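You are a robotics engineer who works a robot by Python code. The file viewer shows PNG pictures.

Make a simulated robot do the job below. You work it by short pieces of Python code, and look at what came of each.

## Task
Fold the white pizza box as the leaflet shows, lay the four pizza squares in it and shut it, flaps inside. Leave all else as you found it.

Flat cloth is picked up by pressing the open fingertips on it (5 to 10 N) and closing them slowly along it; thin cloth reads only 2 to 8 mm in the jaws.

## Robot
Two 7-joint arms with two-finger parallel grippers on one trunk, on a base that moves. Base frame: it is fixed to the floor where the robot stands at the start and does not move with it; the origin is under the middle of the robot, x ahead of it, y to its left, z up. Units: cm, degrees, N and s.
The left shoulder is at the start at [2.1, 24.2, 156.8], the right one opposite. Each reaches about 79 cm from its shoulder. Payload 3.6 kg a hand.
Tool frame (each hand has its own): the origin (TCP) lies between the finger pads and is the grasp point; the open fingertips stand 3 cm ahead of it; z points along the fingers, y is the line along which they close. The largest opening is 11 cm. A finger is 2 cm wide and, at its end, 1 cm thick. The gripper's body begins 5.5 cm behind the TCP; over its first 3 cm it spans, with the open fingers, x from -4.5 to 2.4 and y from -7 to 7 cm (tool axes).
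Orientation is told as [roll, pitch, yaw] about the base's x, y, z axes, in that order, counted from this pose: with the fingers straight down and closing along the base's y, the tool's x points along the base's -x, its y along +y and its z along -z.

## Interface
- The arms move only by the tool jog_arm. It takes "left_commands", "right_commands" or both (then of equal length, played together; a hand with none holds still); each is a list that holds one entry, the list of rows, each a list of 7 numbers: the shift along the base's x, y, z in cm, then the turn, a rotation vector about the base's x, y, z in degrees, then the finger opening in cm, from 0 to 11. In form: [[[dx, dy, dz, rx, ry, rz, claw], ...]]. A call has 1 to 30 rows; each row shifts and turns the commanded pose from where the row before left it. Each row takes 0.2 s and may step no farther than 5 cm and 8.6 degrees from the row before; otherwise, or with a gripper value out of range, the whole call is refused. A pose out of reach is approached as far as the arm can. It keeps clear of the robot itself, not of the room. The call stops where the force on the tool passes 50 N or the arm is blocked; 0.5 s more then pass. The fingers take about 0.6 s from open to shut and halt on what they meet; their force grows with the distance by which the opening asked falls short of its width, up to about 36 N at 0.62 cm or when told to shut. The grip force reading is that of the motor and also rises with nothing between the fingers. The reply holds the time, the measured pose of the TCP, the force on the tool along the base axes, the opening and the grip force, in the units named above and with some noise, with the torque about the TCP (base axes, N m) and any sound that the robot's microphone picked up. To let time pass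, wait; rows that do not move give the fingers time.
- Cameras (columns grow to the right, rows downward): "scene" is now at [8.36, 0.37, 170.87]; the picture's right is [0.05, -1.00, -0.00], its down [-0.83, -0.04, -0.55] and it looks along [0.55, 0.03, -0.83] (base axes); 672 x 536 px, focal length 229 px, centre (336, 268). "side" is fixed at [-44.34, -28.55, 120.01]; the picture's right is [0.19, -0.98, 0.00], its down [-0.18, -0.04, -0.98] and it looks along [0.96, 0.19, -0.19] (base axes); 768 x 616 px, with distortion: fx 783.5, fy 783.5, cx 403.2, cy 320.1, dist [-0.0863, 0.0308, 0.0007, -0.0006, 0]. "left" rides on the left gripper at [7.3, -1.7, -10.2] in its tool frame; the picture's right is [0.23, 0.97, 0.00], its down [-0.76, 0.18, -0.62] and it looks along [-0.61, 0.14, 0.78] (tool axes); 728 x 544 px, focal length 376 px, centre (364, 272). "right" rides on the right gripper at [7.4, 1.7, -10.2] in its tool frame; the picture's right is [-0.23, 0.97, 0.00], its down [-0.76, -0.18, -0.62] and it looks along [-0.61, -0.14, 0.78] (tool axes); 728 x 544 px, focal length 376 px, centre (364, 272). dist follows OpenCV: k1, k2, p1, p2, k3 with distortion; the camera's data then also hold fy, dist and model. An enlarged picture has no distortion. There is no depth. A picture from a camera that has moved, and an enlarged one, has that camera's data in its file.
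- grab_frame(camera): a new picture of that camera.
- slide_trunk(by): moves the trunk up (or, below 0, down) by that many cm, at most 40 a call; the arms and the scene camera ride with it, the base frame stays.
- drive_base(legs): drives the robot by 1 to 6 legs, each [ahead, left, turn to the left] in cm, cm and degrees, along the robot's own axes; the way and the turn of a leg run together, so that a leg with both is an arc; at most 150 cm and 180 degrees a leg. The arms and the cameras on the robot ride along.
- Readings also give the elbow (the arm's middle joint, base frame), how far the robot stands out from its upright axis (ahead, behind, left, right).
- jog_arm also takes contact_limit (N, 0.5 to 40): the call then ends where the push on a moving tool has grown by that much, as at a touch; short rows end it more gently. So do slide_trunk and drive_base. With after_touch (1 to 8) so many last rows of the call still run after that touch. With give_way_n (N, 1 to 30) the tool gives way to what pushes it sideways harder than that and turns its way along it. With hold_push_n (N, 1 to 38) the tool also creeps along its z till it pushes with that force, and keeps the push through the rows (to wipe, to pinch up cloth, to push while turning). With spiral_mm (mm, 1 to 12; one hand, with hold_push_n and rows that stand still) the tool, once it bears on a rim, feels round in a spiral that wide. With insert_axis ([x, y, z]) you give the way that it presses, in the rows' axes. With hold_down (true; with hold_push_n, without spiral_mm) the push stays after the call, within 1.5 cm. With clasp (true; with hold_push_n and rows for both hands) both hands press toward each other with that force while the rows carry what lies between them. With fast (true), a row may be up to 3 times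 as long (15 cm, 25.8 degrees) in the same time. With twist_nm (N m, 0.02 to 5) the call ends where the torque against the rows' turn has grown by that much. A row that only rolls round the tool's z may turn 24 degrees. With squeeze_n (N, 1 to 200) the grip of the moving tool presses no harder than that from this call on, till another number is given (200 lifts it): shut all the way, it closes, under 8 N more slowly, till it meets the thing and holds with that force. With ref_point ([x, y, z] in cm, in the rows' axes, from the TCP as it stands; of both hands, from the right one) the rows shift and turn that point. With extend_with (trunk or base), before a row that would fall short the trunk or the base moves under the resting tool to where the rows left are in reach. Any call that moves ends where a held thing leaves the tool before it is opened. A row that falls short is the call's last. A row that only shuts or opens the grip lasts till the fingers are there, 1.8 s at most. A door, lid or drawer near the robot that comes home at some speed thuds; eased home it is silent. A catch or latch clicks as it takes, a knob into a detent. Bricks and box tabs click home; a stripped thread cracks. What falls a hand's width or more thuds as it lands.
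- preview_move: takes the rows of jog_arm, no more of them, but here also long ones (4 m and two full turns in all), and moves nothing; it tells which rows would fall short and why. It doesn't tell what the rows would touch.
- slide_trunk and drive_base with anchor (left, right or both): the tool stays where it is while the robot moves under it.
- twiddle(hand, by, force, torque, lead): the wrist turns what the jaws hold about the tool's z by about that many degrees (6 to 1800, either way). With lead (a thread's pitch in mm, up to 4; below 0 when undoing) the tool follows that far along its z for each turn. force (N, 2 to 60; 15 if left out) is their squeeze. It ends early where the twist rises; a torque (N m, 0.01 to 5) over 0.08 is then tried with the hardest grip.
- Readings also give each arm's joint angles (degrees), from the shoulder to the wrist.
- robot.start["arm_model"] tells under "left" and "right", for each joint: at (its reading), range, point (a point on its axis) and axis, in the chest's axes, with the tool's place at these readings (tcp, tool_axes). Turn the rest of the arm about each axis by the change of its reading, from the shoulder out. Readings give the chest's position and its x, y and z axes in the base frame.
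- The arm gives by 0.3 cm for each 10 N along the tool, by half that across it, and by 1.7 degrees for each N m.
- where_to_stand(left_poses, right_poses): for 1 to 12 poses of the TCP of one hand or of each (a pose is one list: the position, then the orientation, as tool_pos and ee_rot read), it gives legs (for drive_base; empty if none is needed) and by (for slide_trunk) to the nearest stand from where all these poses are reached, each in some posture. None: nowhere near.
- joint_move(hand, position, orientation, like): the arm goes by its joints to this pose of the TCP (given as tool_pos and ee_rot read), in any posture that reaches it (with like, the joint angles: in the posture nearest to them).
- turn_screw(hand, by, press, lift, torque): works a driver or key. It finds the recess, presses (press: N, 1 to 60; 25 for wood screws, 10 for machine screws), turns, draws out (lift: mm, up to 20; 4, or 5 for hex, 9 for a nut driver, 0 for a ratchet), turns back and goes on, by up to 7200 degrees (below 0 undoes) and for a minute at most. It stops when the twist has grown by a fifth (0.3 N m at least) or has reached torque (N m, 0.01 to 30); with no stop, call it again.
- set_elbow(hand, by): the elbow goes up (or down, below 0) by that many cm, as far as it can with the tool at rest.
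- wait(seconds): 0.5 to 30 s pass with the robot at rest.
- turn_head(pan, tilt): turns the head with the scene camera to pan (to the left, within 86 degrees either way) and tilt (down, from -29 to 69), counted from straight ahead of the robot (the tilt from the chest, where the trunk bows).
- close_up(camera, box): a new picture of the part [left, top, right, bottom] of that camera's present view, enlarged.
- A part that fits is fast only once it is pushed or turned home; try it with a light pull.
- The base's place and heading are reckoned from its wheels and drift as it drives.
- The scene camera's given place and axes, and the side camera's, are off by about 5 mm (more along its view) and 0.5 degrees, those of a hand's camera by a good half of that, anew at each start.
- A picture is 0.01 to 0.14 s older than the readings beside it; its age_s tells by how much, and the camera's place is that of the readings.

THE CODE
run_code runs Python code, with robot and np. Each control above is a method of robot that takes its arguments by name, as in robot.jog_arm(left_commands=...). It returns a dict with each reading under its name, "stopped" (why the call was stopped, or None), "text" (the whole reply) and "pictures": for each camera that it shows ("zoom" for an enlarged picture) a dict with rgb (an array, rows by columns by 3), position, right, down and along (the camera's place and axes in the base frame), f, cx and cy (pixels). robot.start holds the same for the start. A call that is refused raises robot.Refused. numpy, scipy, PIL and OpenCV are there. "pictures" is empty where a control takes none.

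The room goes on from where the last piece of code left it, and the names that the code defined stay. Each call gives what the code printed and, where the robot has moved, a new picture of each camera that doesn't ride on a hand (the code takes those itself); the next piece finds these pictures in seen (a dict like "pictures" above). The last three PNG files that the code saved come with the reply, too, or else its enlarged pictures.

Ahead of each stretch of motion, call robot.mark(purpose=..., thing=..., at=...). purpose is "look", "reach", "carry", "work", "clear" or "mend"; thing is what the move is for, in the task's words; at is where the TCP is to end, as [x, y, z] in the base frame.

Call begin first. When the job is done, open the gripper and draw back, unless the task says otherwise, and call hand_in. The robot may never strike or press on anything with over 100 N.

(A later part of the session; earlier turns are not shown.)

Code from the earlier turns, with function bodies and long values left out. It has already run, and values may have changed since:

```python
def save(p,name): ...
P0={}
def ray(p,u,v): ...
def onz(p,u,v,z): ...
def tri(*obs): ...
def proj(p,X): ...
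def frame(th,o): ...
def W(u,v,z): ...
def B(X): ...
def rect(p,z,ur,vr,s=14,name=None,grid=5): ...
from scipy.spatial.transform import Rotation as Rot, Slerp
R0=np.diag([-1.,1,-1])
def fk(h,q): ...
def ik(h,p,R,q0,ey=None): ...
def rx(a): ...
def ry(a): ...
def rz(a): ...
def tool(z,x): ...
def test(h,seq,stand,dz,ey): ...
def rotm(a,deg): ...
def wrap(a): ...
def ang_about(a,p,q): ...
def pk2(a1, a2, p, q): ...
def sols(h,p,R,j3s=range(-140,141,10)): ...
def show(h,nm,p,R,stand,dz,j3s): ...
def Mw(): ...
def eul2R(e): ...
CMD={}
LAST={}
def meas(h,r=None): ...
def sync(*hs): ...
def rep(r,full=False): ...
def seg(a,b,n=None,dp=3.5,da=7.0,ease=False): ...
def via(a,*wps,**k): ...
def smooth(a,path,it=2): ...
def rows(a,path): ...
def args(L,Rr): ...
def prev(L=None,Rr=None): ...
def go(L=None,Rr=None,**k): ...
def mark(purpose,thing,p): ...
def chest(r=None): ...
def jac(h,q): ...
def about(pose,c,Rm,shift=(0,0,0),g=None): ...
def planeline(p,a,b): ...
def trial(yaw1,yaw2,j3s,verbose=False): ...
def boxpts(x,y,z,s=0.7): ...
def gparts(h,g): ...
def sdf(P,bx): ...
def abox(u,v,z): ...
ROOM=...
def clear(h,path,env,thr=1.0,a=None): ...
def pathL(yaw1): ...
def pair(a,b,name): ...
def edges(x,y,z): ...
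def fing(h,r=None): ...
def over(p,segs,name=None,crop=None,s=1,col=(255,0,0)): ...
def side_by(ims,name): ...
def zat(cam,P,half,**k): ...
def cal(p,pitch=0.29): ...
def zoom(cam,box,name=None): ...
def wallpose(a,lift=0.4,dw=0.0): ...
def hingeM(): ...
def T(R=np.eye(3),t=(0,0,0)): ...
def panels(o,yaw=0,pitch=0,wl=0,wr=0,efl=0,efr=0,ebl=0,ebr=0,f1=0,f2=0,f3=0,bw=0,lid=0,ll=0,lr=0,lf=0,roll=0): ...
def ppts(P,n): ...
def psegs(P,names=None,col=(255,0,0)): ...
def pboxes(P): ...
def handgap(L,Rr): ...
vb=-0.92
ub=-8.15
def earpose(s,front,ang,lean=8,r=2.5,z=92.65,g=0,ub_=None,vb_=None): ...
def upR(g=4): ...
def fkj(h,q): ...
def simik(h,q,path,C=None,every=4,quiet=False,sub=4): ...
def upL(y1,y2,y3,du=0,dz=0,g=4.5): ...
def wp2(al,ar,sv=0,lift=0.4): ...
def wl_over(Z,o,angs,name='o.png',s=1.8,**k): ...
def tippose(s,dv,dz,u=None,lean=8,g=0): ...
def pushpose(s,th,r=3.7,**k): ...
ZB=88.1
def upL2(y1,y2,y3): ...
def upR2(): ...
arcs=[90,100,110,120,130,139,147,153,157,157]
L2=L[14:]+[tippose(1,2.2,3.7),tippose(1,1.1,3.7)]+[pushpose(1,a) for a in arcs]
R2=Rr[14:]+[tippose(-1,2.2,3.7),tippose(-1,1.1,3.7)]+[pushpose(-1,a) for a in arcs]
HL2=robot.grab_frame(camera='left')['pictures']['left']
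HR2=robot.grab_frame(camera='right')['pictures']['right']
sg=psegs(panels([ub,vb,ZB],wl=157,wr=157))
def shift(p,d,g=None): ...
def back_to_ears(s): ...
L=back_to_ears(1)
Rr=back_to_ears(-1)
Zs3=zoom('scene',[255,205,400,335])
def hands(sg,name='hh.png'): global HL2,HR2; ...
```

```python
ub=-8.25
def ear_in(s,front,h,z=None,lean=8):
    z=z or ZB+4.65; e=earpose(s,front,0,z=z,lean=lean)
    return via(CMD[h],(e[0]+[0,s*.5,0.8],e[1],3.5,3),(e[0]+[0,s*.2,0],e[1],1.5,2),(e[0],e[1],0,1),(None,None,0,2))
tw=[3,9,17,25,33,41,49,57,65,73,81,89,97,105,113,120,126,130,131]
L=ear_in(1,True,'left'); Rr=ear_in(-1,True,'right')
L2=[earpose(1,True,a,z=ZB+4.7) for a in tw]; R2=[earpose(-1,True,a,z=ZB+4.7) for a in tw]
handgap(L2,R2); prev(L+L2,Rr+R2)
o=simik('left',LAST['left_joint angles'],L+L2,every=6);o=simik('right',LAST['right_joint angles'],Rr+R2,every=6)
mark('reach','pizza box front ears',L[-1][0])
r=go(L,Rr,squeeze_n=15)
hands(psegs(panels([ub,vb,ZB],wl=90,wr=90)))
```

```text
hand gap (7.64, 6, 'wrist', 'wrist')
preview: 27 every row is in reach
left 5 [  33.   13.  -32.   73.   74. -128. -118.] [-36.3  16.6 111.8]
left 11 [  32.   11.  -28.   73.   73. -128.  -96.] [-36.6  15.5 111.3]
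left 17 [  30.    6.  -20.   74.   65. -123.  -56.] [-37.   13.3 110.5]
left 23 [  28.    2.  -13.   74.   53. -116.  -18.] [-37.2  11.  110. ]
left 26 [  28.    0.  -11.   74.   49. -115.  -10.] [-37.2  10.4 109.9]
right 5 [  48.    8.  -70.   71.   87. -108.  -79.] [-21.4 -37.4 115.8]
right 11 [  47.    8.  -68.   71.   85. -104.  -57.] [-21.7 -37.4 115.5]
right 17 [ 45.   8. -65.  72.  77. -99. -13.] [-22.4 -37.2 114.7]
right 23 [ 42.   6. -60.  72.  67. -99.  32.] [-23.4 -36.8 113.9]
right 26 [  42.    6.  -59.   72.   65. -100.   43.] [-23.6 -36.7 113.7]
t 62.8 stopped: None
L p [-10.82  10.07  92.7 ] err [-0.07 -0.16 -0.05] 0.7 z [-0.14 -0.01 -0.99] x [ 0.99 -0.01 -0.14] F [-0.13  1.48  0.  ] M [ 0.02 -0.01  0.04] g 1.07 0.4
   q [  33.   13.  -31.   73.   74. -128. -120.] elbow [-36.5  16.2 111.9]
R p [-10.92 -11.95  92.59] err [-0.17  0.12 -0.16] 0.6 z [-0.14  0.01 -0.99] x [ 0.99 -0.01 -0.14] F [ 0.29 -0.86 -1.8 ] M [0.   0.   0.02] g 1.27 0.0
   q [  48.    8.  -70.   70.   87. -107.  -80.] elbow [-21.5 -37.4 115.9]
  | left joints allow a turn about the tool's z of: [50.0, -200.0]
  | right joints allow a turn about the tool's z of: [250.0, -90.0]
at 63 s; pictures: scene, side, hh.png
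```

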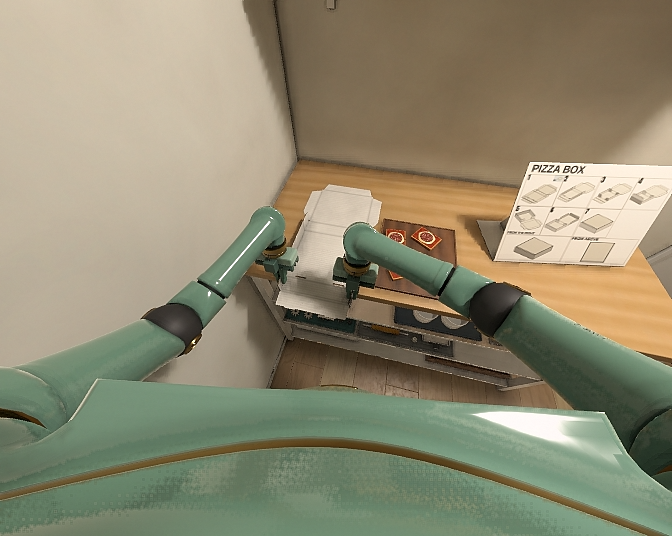

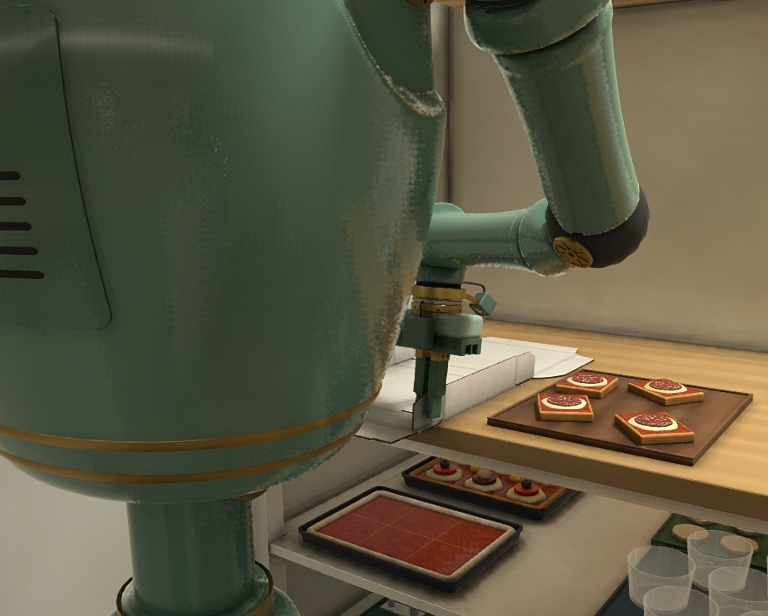

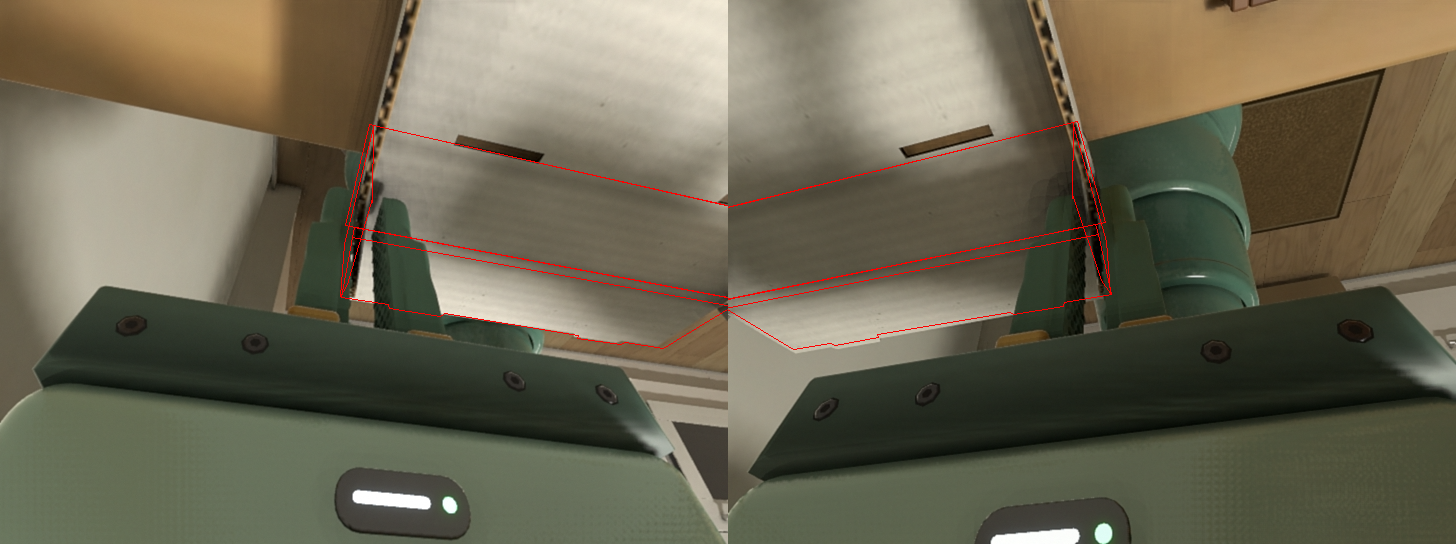

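```python
r=go([CMD['left']]*4,[CMD['right']]*4)
if max(r['left_grip_width'],r['right_grip_width'])<0.45:
    mark('work','pizza box front ears',L2[-1][0])
    r=go(L2[:12],R2[:12])
hands(psegs(panels([ub,vb,ZB],wl=90,wr=90,efl=89,efr=89)))
Zs3=zoom('scene',[255,205,400,335],'z1.png')
```

```text
t 64.0 stopped: None
L p [-10.81  10.24  92.48] err [-0.06  0.01 -0.27] 0.3 z [-0.14 -0.01 -0.99] x [ 0.99 -0.   -0.14] F [-0.03  4.83  0.5 ] M [0.16 0.08 0.11] g 0.27 15.4
   q [  33.   13.  -31.   73.   74. -128. -119.] elbow [-36.4  16.1 111.7]
R p [-10.88 -12.05  92.5 ] err [-0.13  0.02 -0.25] 0.6 z [-0.14  0.   -0.99] x [ 0.99 -0.01 -0.14] F [-0.1  -4.78  1.6 ] M [-0.18 -0.03 -0.11] g 0.25 15.2
   q [  48.    8.  -70.   70.   87. -107.  -79.] elbow [-21.3 -37.3 115.8]
  | left joints allow a turn about the tool's z of: [50.0, -200.0]
  | right joints allow a turn about the tool's z of: [250.0, -90.0]
t 67.0 stopped: None
L p [-8.33  7.43 92.71] err [-0.04 -0.3  -0.09] 0.9 z [ 0.01 -0.15 -0.99] x [ 0.03  0.99 -0.15] F [-0.44 -1.19 -0.1 ] M [-0.12  0.03 -0.04] g 0.27 15.3
   q [  28.    5.  -17.   74.   61. -120.  -44.] elbow [-37.1  12.1 110.2]
R p [-8.36 -9.36 92.61] err [-0.06  0.21 -0.19] 0.8 z [ 0.01  0.15 -0.99] x [ 0.01 -0.99 -0.15] F [0.28 1.78 0.3 ] M [0.13 0.03 0.01] g 0.25 15.1
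   q [ 44.   7. -64.  72.  73. -97.   2.] elbow [-22.8 -37.1 114.4]
  | left joints allow a turn about the tool's z of: [130.0, -100.0]
  | right joints allow a turn about the tool's z of: [180.0, -170.0]
at 67 s; pictures: scene, side, hh.png, z1.png
```

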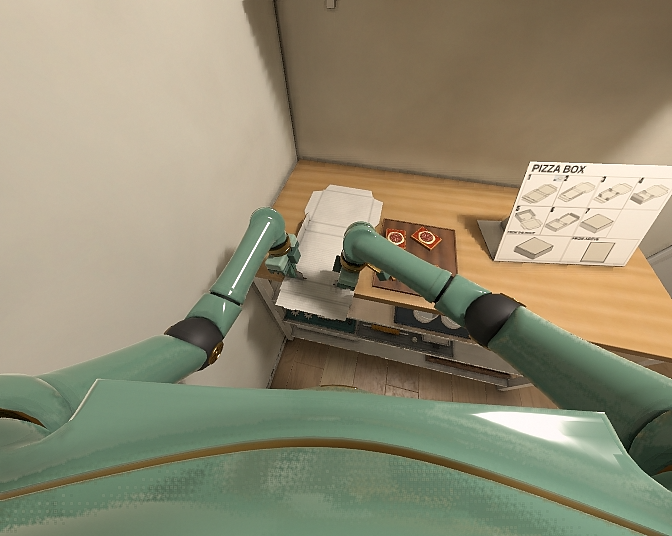

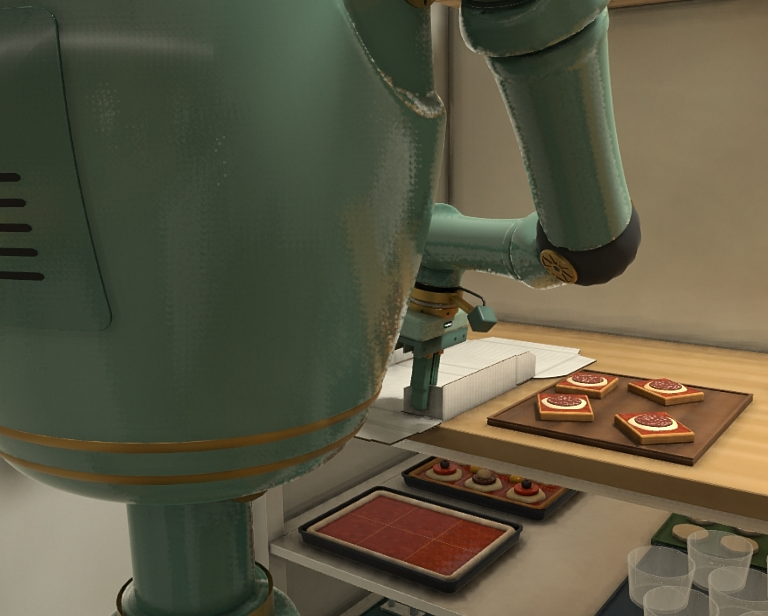

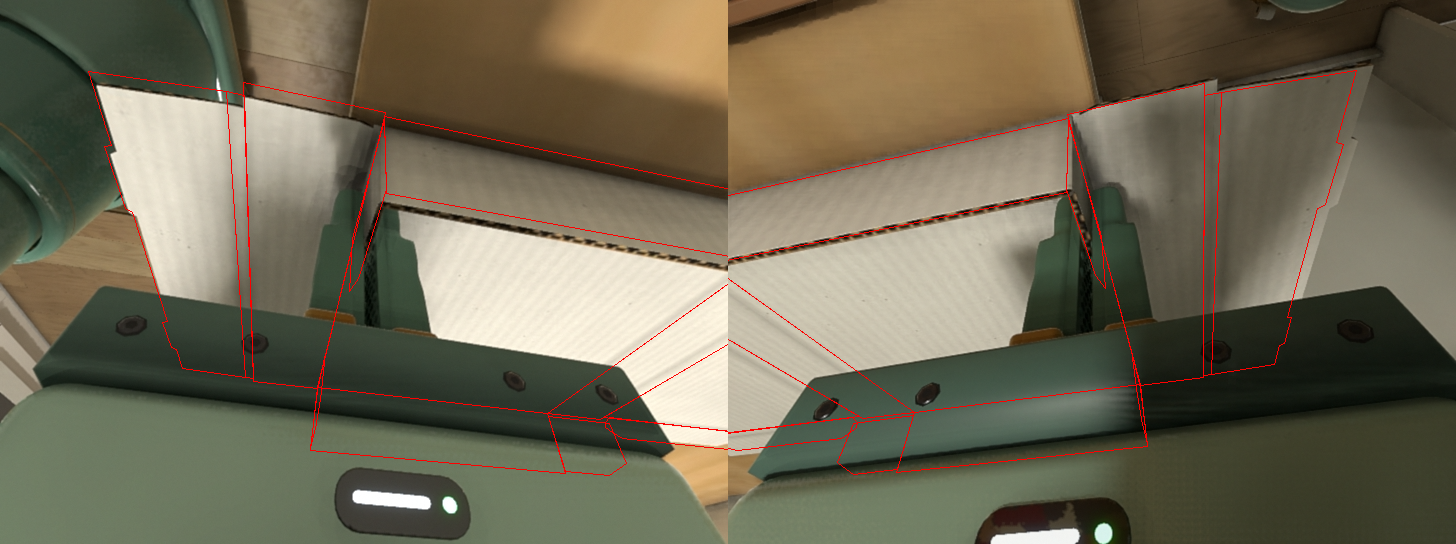

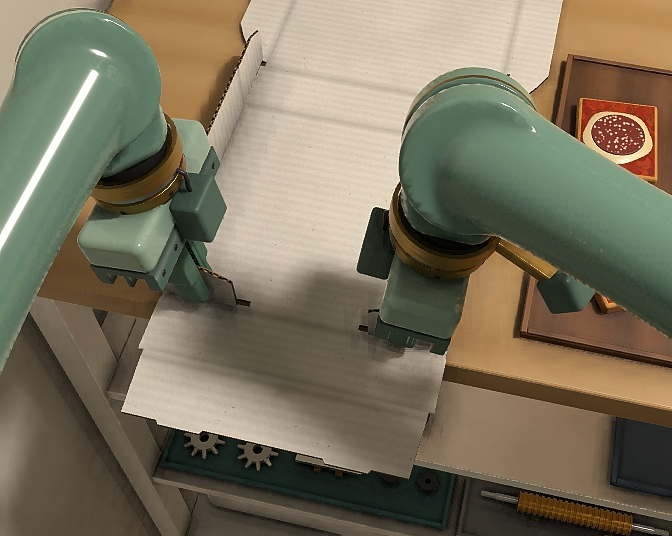

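```python
r=go(L2[12:],R2[12:],contact_limit=12)
for i in range(3):
    r=robot.wait(seconds=2); LAST.update({k:v for k,v in r.items() if k!='pictures'})
    print([ (Mw().T@np.array(r[h+'_mean force'])).round(2) for h in ('left','right')],[(Mw().T@np.array(r[h+'_moment'])).round(2) for h in ('left','right')])
hands(psegs(panels([ub,vb,ZB],wl=90,wr=90,efl=131,efr=131)))
```

```text
t 68.9 stopped: None
L p [-6.62  8.17 92.79] err [-0.01 -0.18 -0.01] 0.6 z [ 0.1  -0.1  -0.99] x [-0.65  0.75 -0.14] F [ 0.46 -2.43 -1.7 ] M [-0.17  0.04 -0.04] g 0.27 15.5
   q [  27.    0.  -11.   75.   49. -115.  -10.] elbow [-37.4  10.1 109.8]
R p [ -6.67 -10.13  92.63] err [-0.06  0.05 -0.17] 0.5 z [ 0.1   0.11 -0.99] x [-0.65 -0.74 -0.15] F [0.93 2.52 0.4 ] M [ 0.14 -0.01 -0.01] g 0.25 16.0
   q [ 41.   6. -59.  72.  64. -99.  43.] elbow [-23.9 -36.6 113.3]
  | left joints allow a turn about the tool's z of: [180.0, -60.0]
  | right joints allow a turn about the tool's z of: [140.0, -220.0]
[array([-0.45, -2.56, -0.69]), array([0.32, 2.76, 0.53])] [array([-0.16,  0.02, -0.06]), array([ 0.13,  0.05, -0.01])]
[array([-0.7 , -1.9 , -0.37]), array([0.35, 1.91, 0.11])] [array([-0.12,  0.03, -0.05]), array([ 0.14,  0.03, -0.01])]
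[array([-0.32, -1.28, -0.43]), array([ 0.18,  1.39, -0.09])] [array([-0.12,  0.05, -0.08]), array([ 0.08,  0.02, -0.01])]
at 75 s; pictures: scene, side, hh.png
```

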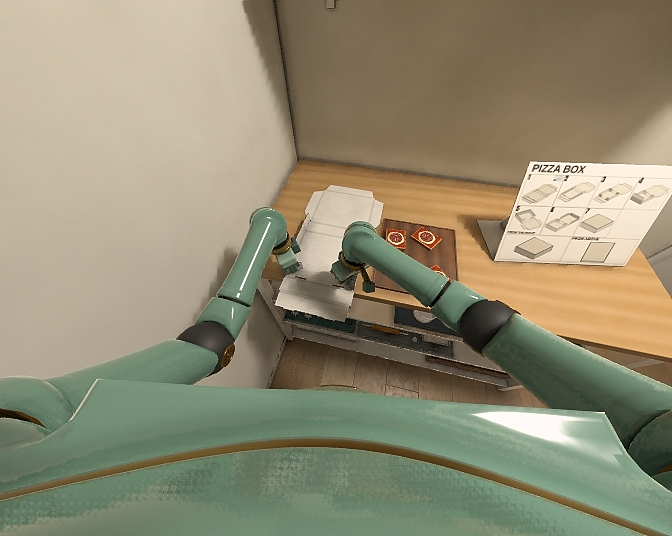

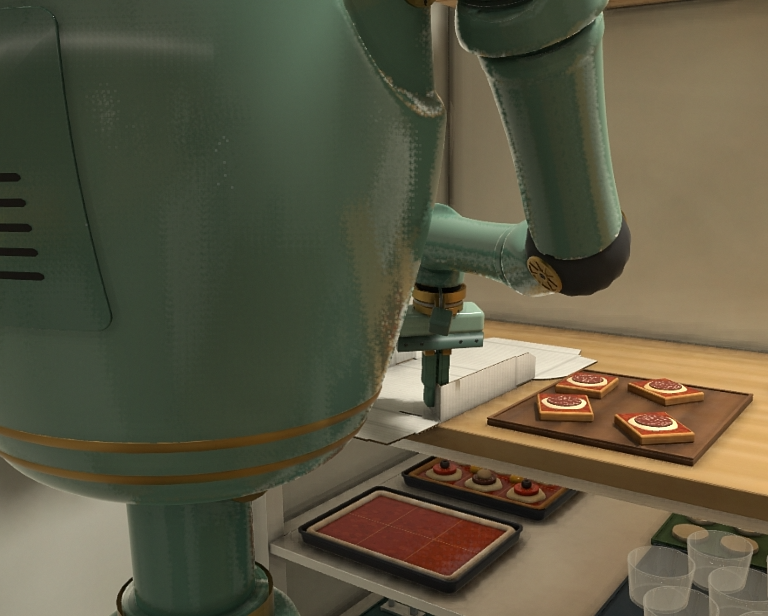

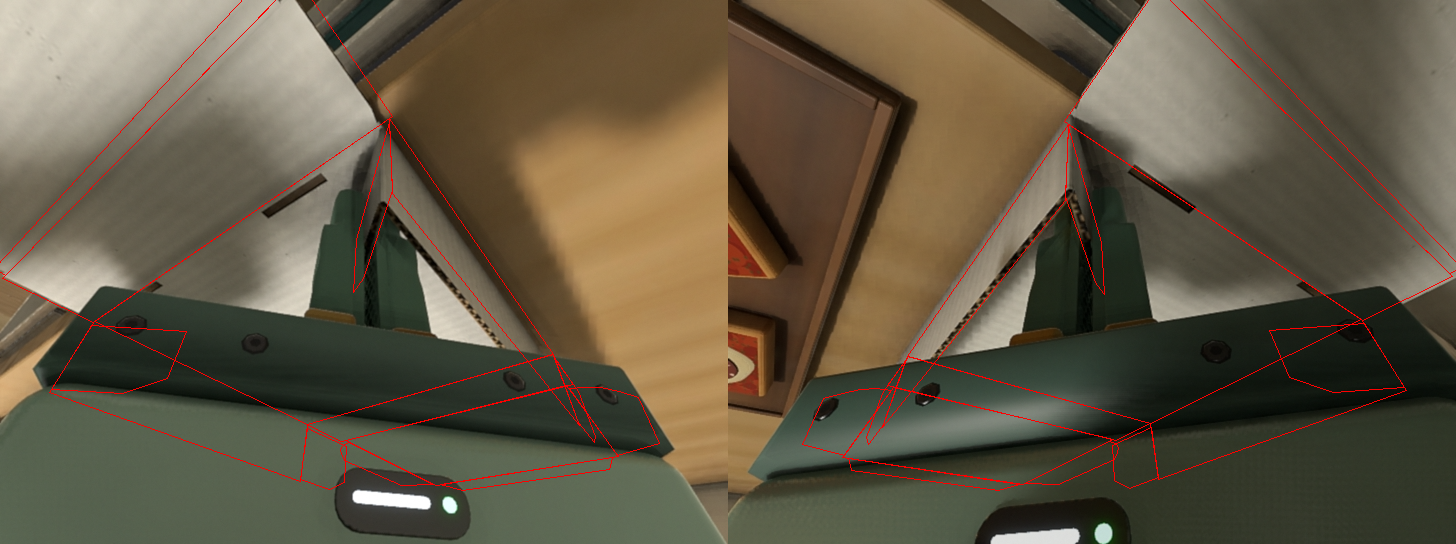

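```python
def off_ear(s,front,z,lean=8,**k):
    d=-1 if front else 1; out=[]
    for a,g,sh,dz in ((125,0,0,0),(118,1.5,.35,0),(111,3.2,.75,0),(105,4.5,1.0,0.2),(105,4.5,1.0,1.6),(108,4.5,1.0,3.3),(114,4.5,1.0,4.3)):
        e=earpose(s,front,a,z=z+dz,lean=lean,g=g,**k); n=rz(-d*s*a)@np.array([0,s,0.]); out.append([e[0]+sh*n,e[1],g])
    return out
DR=np.array([13.0,1.5,0])
def to_back(s):
    p=off_ear(s,True,ZB+4.7); e=earpose(s,False,0,z=ZB+8.7,g=4.5)
    return p+via(p[-1],(e[0]+[-0.6,s*0.6,0]-DR,e[1],4.5,10),ease=True)
L=to_back(1);Rr=to_back(-1); handgap(L,Rr); prev(L,Rr)
E=pboxes(panels([ub,vb,ZB],wl=82,wr=82,efl=78,efr=78))
clear('left',L[4:],{**ROOM,**E},0.8,a=L[3]); clear('right',Rr[4:],{**ROOM,**E},0.8,a=Rr[3])
ol=simik('left',LAST['left_joint angles'],L,every=6);orr=simik('right',LAST['right_joint angles'],Rr,every=6)
c,Rc=chest(); C2=(c+DR,Rc)
for h,s,o in (('left',1,ol),('right',-1,orr)):
    simik(h,o[-1][0],[earpose(s,False,0,z=ZB+6.5)]+[earpose(s,False,a,z=ZB+4.7) for a in tw],C=C2,every=5)
handgap([earpose(1,False,a) for a in tw],[earpose(-1,False,a) for a in tw])
```

```text
hand gap (7.57, 7, 'wrist', 'wrist')
preview: 17 every row is in reach
left clearance< 0.8 {('f-', 'earFL'): (0.47, 2.0)}
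right clearance< 0.8 {('f+', 'earFR'): (0.47, 2.0)}
left 5 [  27.    1.  -12.   82.   61. -130.  -21.] [-37.7  10.6 109.6]
left 11 [  33.   -4.   -7.   74.   47. -121.    7.] [-34.7   8.7 111.5]
left 16 [  41.   -6.   -4.   59.   33. -110.   32.] [-31.1   7.9 114.5]
right 5 [  44.    8.  -61.   79.   74. -106.   28.] [-22.6 -37.6 114.5]
right 11 [  45.    7.  -55.   75.   69. -108.   61.] [-22.2 -37.2 115. ]
right 16 [  47.    4.  -50.   65.   64. -108.   86.] [-21.4 -35.8 116. ]
left 4 [ 43.  -4. -12.  47.  38. -97.   5.] [-17.3  10.6 115.3]
left 9 [  44.   -2.  -16.   47.   48. -101.  -31.] [-17.2  11.4 115.5]
left 14 [  45.   -0.  -21.   46.   56. -108.  -66.] [-17.   12.2 115.8]
left 19 [  46.    1.  -25.   46.   60. -111.  -88.] [-16.9  12.7 116. ]
right 4 [ 49.   2. -56.  53.  62. -92.  53.] [ -8.2 -32.8 116.6]
right 9 [ 50.   3. -59.  53.  70. -90.  13.] [ -7.8 -33.1 117. ]
right 14 [ 51.   3. -61.  53.  77. -93. -26.] [ -7.5 -33.2 117.4]
right 19 [ 52.   3. -62.  53.  82. -97. -51.] [ -7.3 -33.2 117.6]
hand gap (7.64, 6, 'wrist', 'wrist')
at 75 s; pictures: scene, side
```

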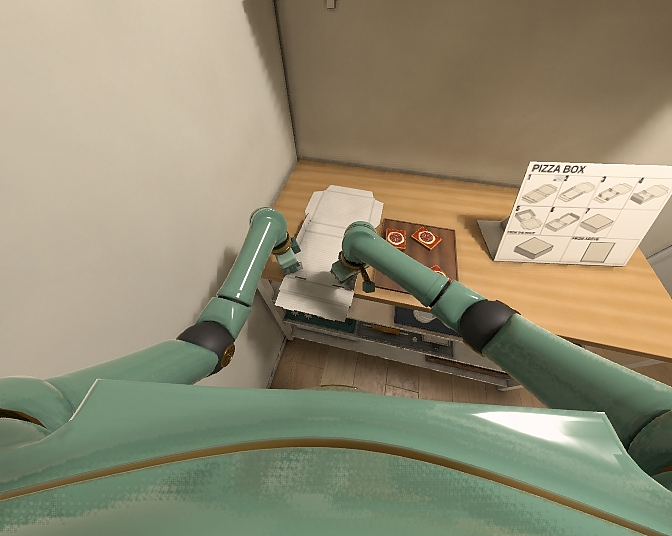

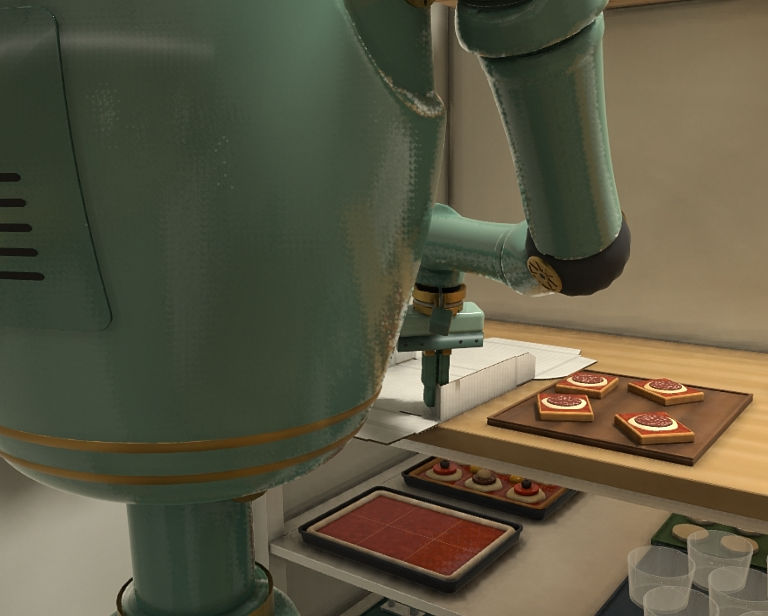

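```python
mark('reach','pizza box back ears',earpose(1,False,0)[0])
r=go(L,Rr)
Zs3=zoom('scene',[255,225,400,345]); 
sg=psegs(panels([ub,vb,ZB],wl=80,wr=80,efl=78,efr=78))
over(Zs3,sg,'o.png',s=1.5); hands(sg)
Zb=zoom('scene',[260,300,460,400],'zb.png')
```

```text
t 79.6 stopped: None
L p [ 0.32  9.27 96.6 ] err [-0.13 -0.06 -0.2 ] 0.6 z [ 0.14  0.01 -0.99] x [-0.99  0.01 -0.14] F [-0.85 -0.06  0.3 ] M [ 0.    0.   -0.02] g 4.46 0.1
   q [  40.   -7.   -3.   59.   32. -109.   31.] elbow [-31.    7.8 114.4]
R p [  0.35 -13.85  96.62] err [-0.1   0.32 -0.18] 0.4 z [ 0.14 -0.   -0.99] x [-0.99  0.01 -0.14] F [ 0.19  0.31 -0.8 ] M [-0.03  0.01 -0.01] g 4.5 0.1
   q [  46.    4.  -50.   64.   63. -108.   86.] elbow [-21.6 -35.6 115.8]
  | left joints allow a turn about the tool's z of: [220.0, -100.0]
  | right joints allow a turn about the tool's z of: [100.0, -260.0]
at 80 s; pictures: scene, side, o.png, hh.png, zb.png
```

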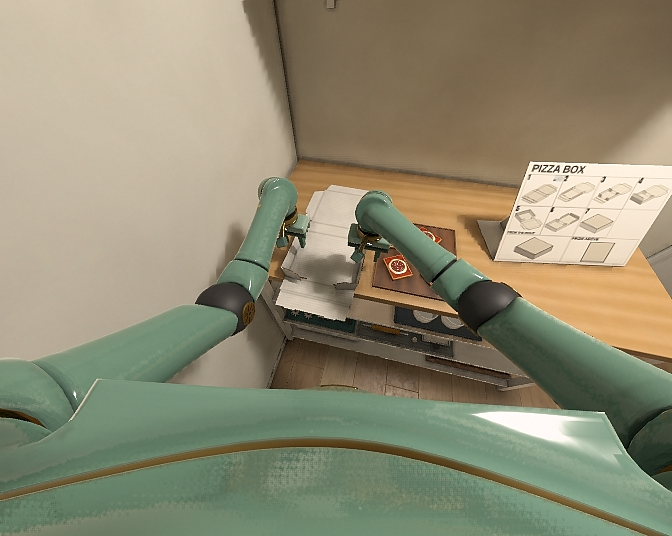

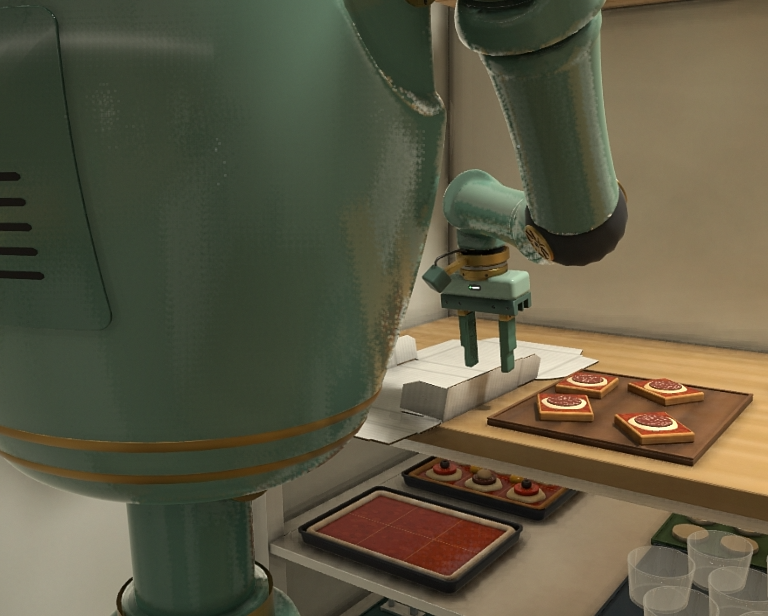

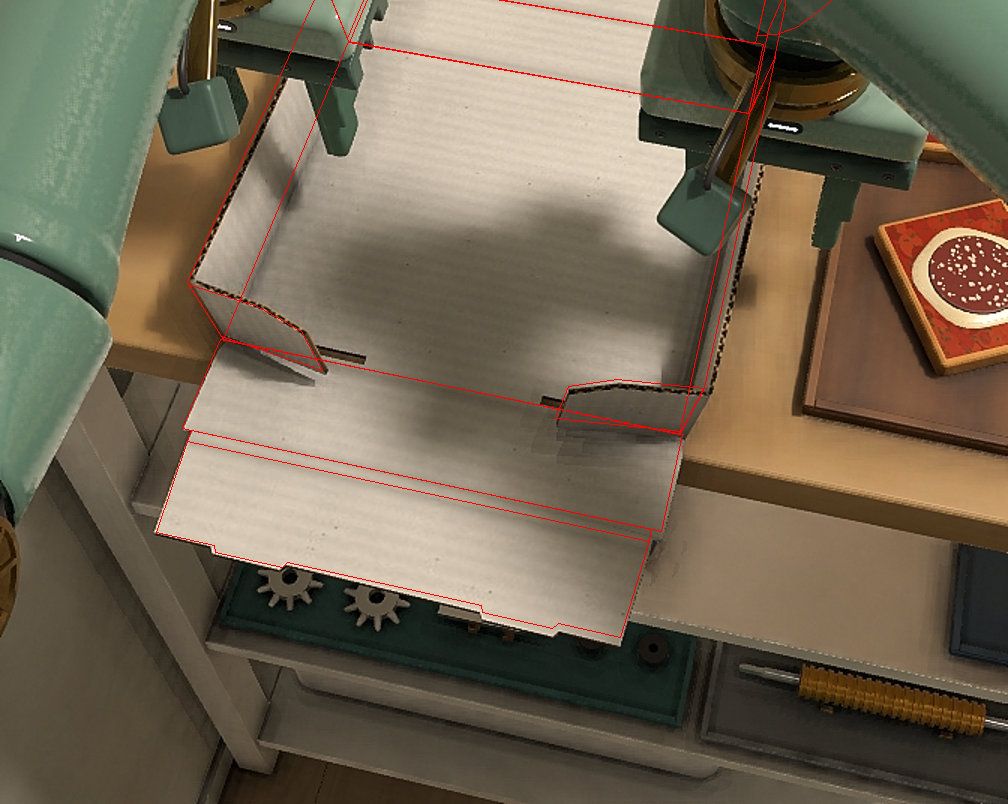

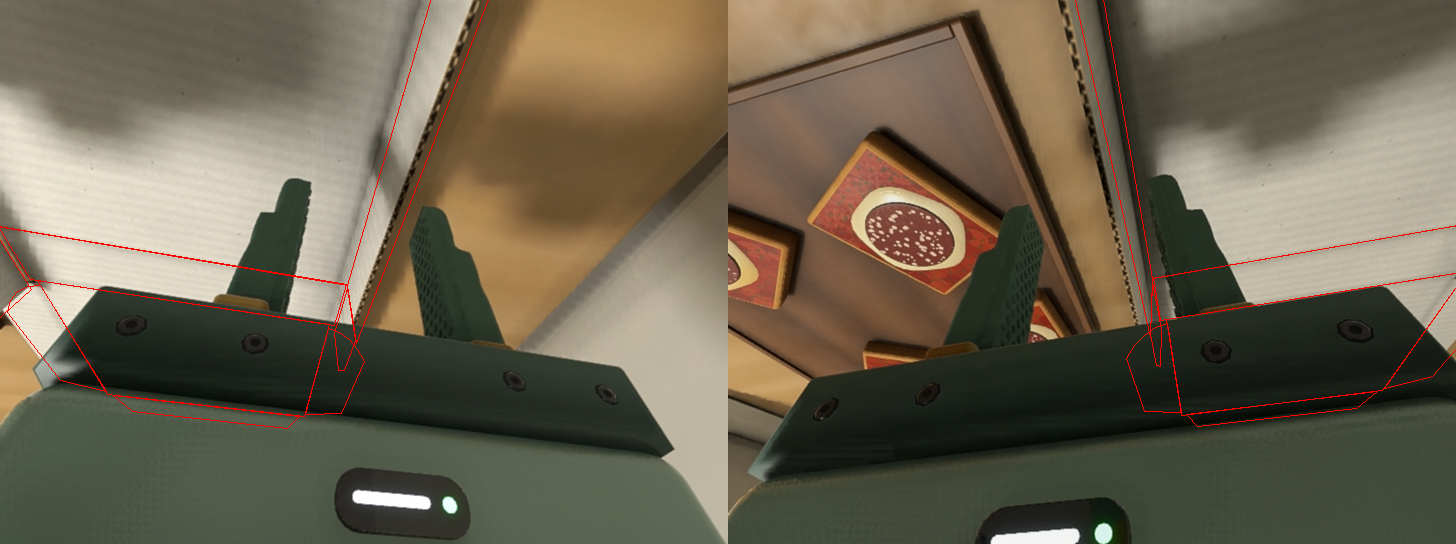

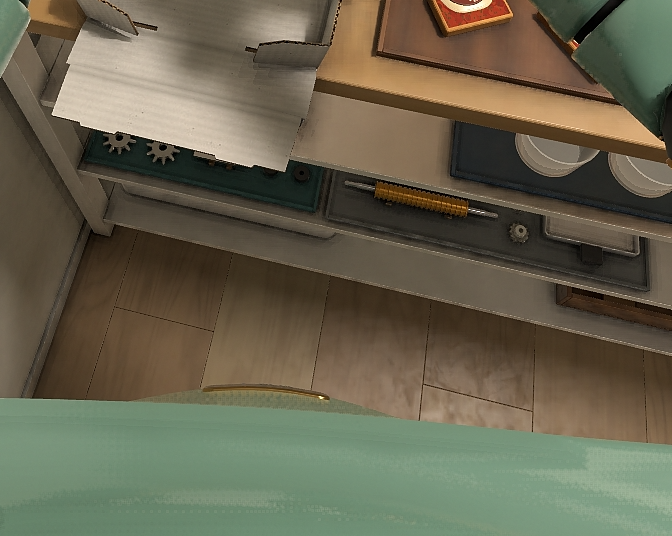

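```python
for z in (0,10,20,30,40):
    print(z,'base rim',B(onz(Zb,265,385,z)),'first',onz(P0['scene'],328,376,z)[0]+0.4,'now',(rz(14.8)@(onz(Zb,265,385,z)-[9.25,-0.8,0]))[0].round(1),'leg',B(onz(Zb,108,236,z)),'shelf',B(onz(Zb,105,221,z)),B(onz(Zb,500,322,z)))
print(robot.where_to_stand(left_poses=[[*W(*earpose(1,False,131)[0]),*Rot.from_matrix(Mw()@earpose(1,False,131)[1]@R0).as_euler('xyz',degrees=True)]],right_poses=[[*W(*earpose(-1,False,131)[0]),*Rot.from_matrix(Mw()@earpose(-1,False,131)[1]@R0).as_euler('xyz',degrees=True)]])['text'])
```

```text
0 base rim [-24.76 -12.08   0.  ] first 32.98302808419259 now 27.7 leg [-6.44 23.44  0.  ] shelf [-3.8  24.99  0.  ] [ -4.76 -51.68   0.  ]
10 base rim [-25.93 -12.24  10.  ] first 31.565399004530125 now 26.6 leg [-8.82 20.92 10.  ] shelf [-6.35 22.37 10.  ] [ -7.26 -49.22  10.  ]
20 base rim [-27.09 -12.4   20.  ] first 30.147769924867656 now 25.4 leg [-11.2   18.41  20.  ] shelf [-8.91 19.75 20.  ] [ -9.75 -46.75  20.  ]
30 base rim [-28.26 -12.56  30.  ] first 28.730140845205188 now 24.2 leg [-13.58  15.9   30.  ] shelf [-11.47  17.14  30.  ] [-12.24 -44.29  30.  ]
40 base rim [-29.43 -12.72  40.  ] first 27.312511765542723 now 23.0 leg [-15.96  13.38  40.  ] shelf [-14.02  14.52  40.  ] [-14.73 -41.82  40.  ]
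legs: [[15.0, 0.0, 0.0]]
by: -20.0
at 80 s; pictures: scene, side
```

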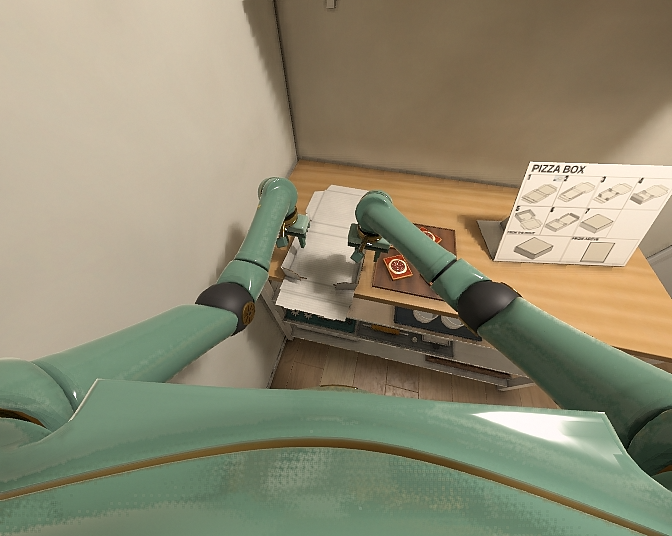

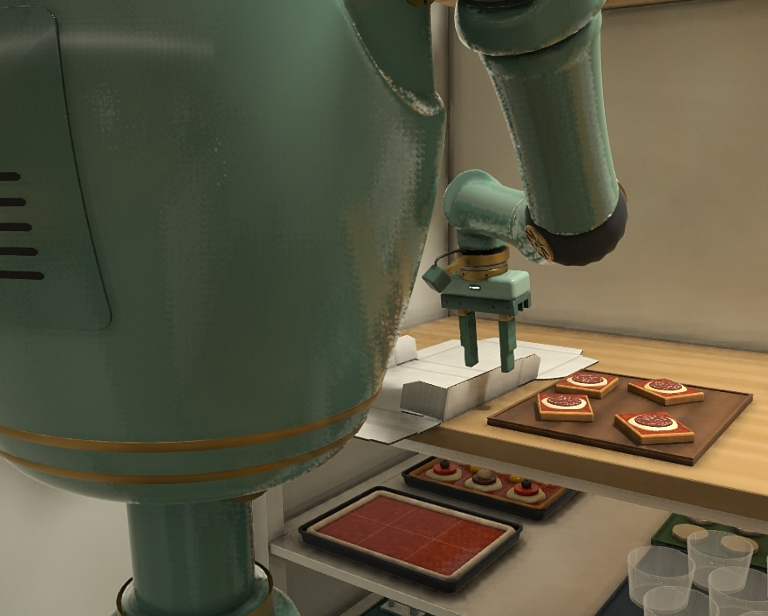

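```python
r=robot.drive_base(legs=[[13.0,-0.9,0]]); rep(r); sync(); print(r['robot x, y, heading'],B(np.array(r['chest position'])),r['stands out'])
Zs3=zoom('scene',[235,215,400,360]); 
sg=psegs(panels([ub,vb,ZB],wl=80,wr=80,efl=78,efr=78))
over(Zs3,sg,'o.png',s=1.5); hands(sg)
```

```text
t 81.7 stopped: None
L p [13.34 10.67 96.56] err [12.89  1.34 -0.24] 0.5 z [ 0.14  0.01 -0.99] x [-0.99  0.01 -0.14] F [ 0.25 -0.54  0.5 ] M [ 0.02  0.03 -0.03] g 4.46 0.1
   q [  40.   -7.   -3.   59.   32. -109.   31.] elbow [-18.2   8.4 114.4]
R p [ 13.32 -12.63  96.61] err [12.87  1.54 -0.19] 0.4 z [ 0.14 -0.   -0.99] x [-0.99  0.01 -0.14] F [-0.03  0.54 -0.5 ] M [-0.04  0.   -0.03] g 4.5 0.1
   q [  47.    4.  -50.   64.   63. -108.   86.] elbow [ -8.7 -34.1 115.8]
[21.44, -4.63, -14.4] [-37.78 -15.18 136.87] [60.0, 32.3, 30.1, 31.6]
at 82 s; pictures: scene, side, o.png, hh.png
```

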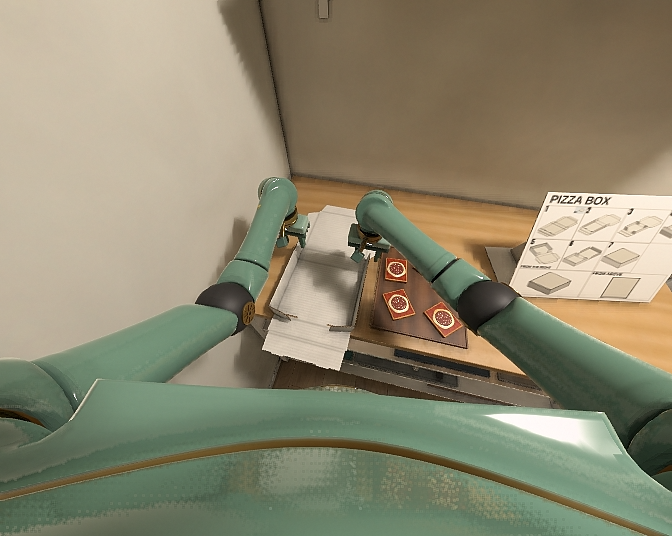

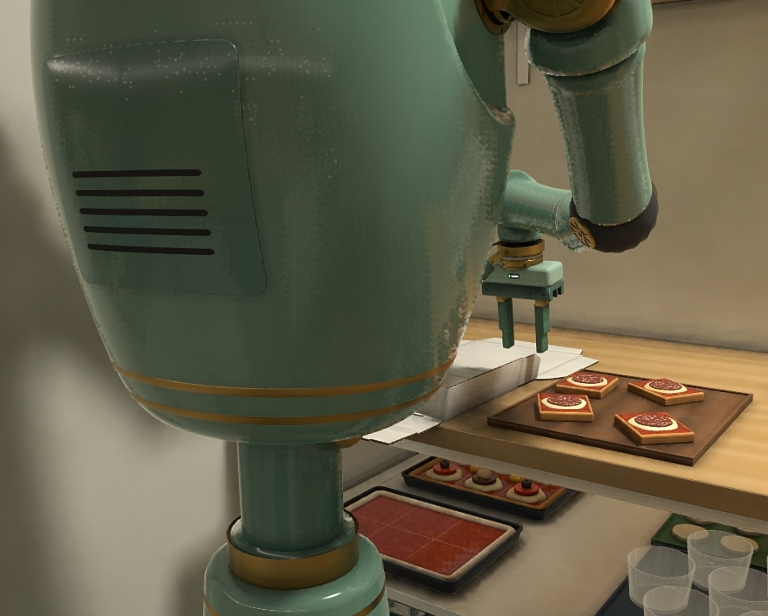

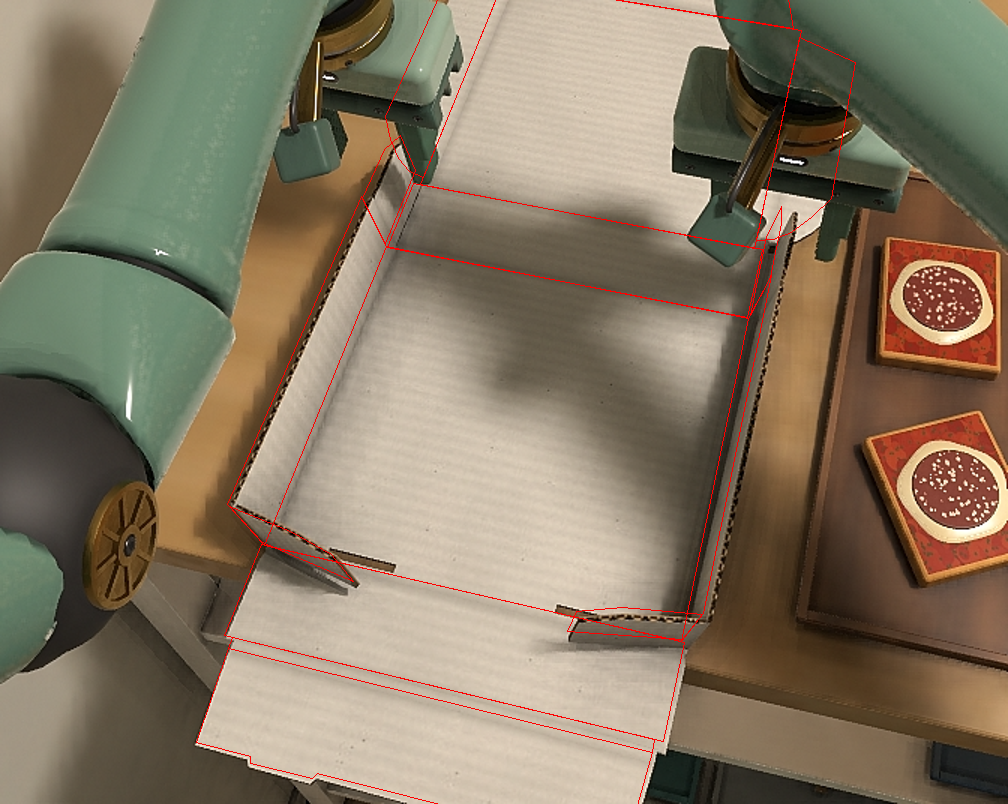

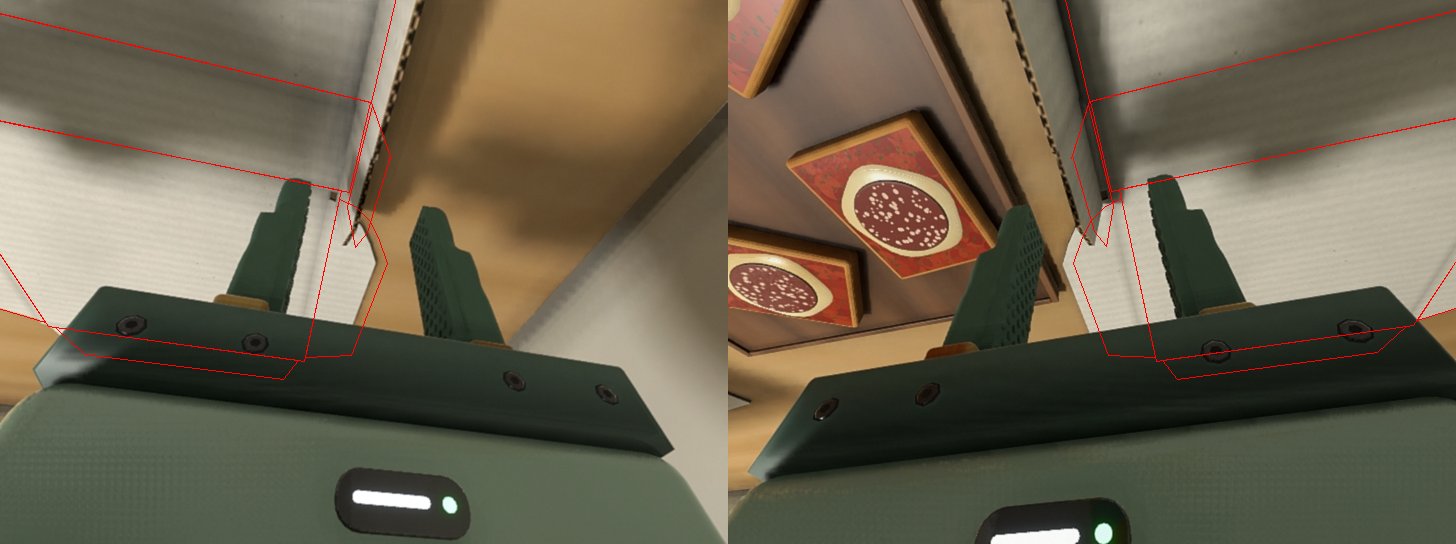

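```python
BO=np.array([-8.3,-1.0,0]); BY=-1.15
def bx(p): return [BO+rz(BY)@p[0],rz(BY)@p[1],p[2]]
def bpan(z=None,**k): return panels([BO[0],BO[1],ZB if z is None else z],yaw=BY,**k)
def ep(s,ang,z,g=0,dv=0):
    e=earpose(s,False,ang,z=z,g=g,ub_=0,vb_=0); e[0]=e[0]+[0,s*dv,0]; return bx(e)
def pin_back(s,h):
    a=ep(s,0,ZB+5.6,3.5,.55); b=ep(s,0,ZB+4.75,1.2,.2); c=ep(s,0,ZB+4.75,0,0.03)
    return via(CMD[h],(a[0],a[1],3.5,3),(b[0],b[1],1.2,2),(c[0],c[1],0,1),(None,None,0,5))
L=pin_back(1,'left');Rr=pin_back(-1,'right')
L2=[ep(1,a,ZB+4.75) for a in tw];R2=[ep(-1,a,ZB+4.75) for a in tw]
prev(L+L2,Rr+R2)
hands(psegs(bpan(wl=80,wr=77)),'h0.png')
mark('reach','pizza box back ears',L[-1][0])
r=go(L,Rr,squeeze_n=15)
hands(psegs(bpan(wl=90,wr=90)))
```

```text
preview: 30 every row is in reach
t 84.4 stopped: None
L p [14.04  9.59 92.92] err [-0.18 -0.14  0.07] 0.2 z [ 0.14 -0.   -0.99] x [-0.99  0.02 -0.14] F [0.27 0.13 1.1 ] M [-0.01 -0.03 -0.03] g 0.19 36.0
   q [ 43.  -6.  -7.  47.  29. -96.  27.] elbow [-17.5   9.4 115.4]
R p [ 13.62 -12.67  92.96] err [-0.15 -0.05  0.11] 0.2 z [ 0.14 -0.   -0.99] x [-0.99  0.02 -0.14] F [ 1.01 -0.75 -0.2 ] M [-0.    0.15  0.05] g 0.24 13.6
   q [ 46.   2. -51.  56.  58. -98.  80.] elbow [ -8.9 -33.1 116. ]
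  | left joints allow a turn about the tool's z of: [210.0, -160.0]
  | right joints allow a turn about the tool's z of: [110.0, -260.0]
at 84 s; pictures: scene, side, h0.png, hh.png
```

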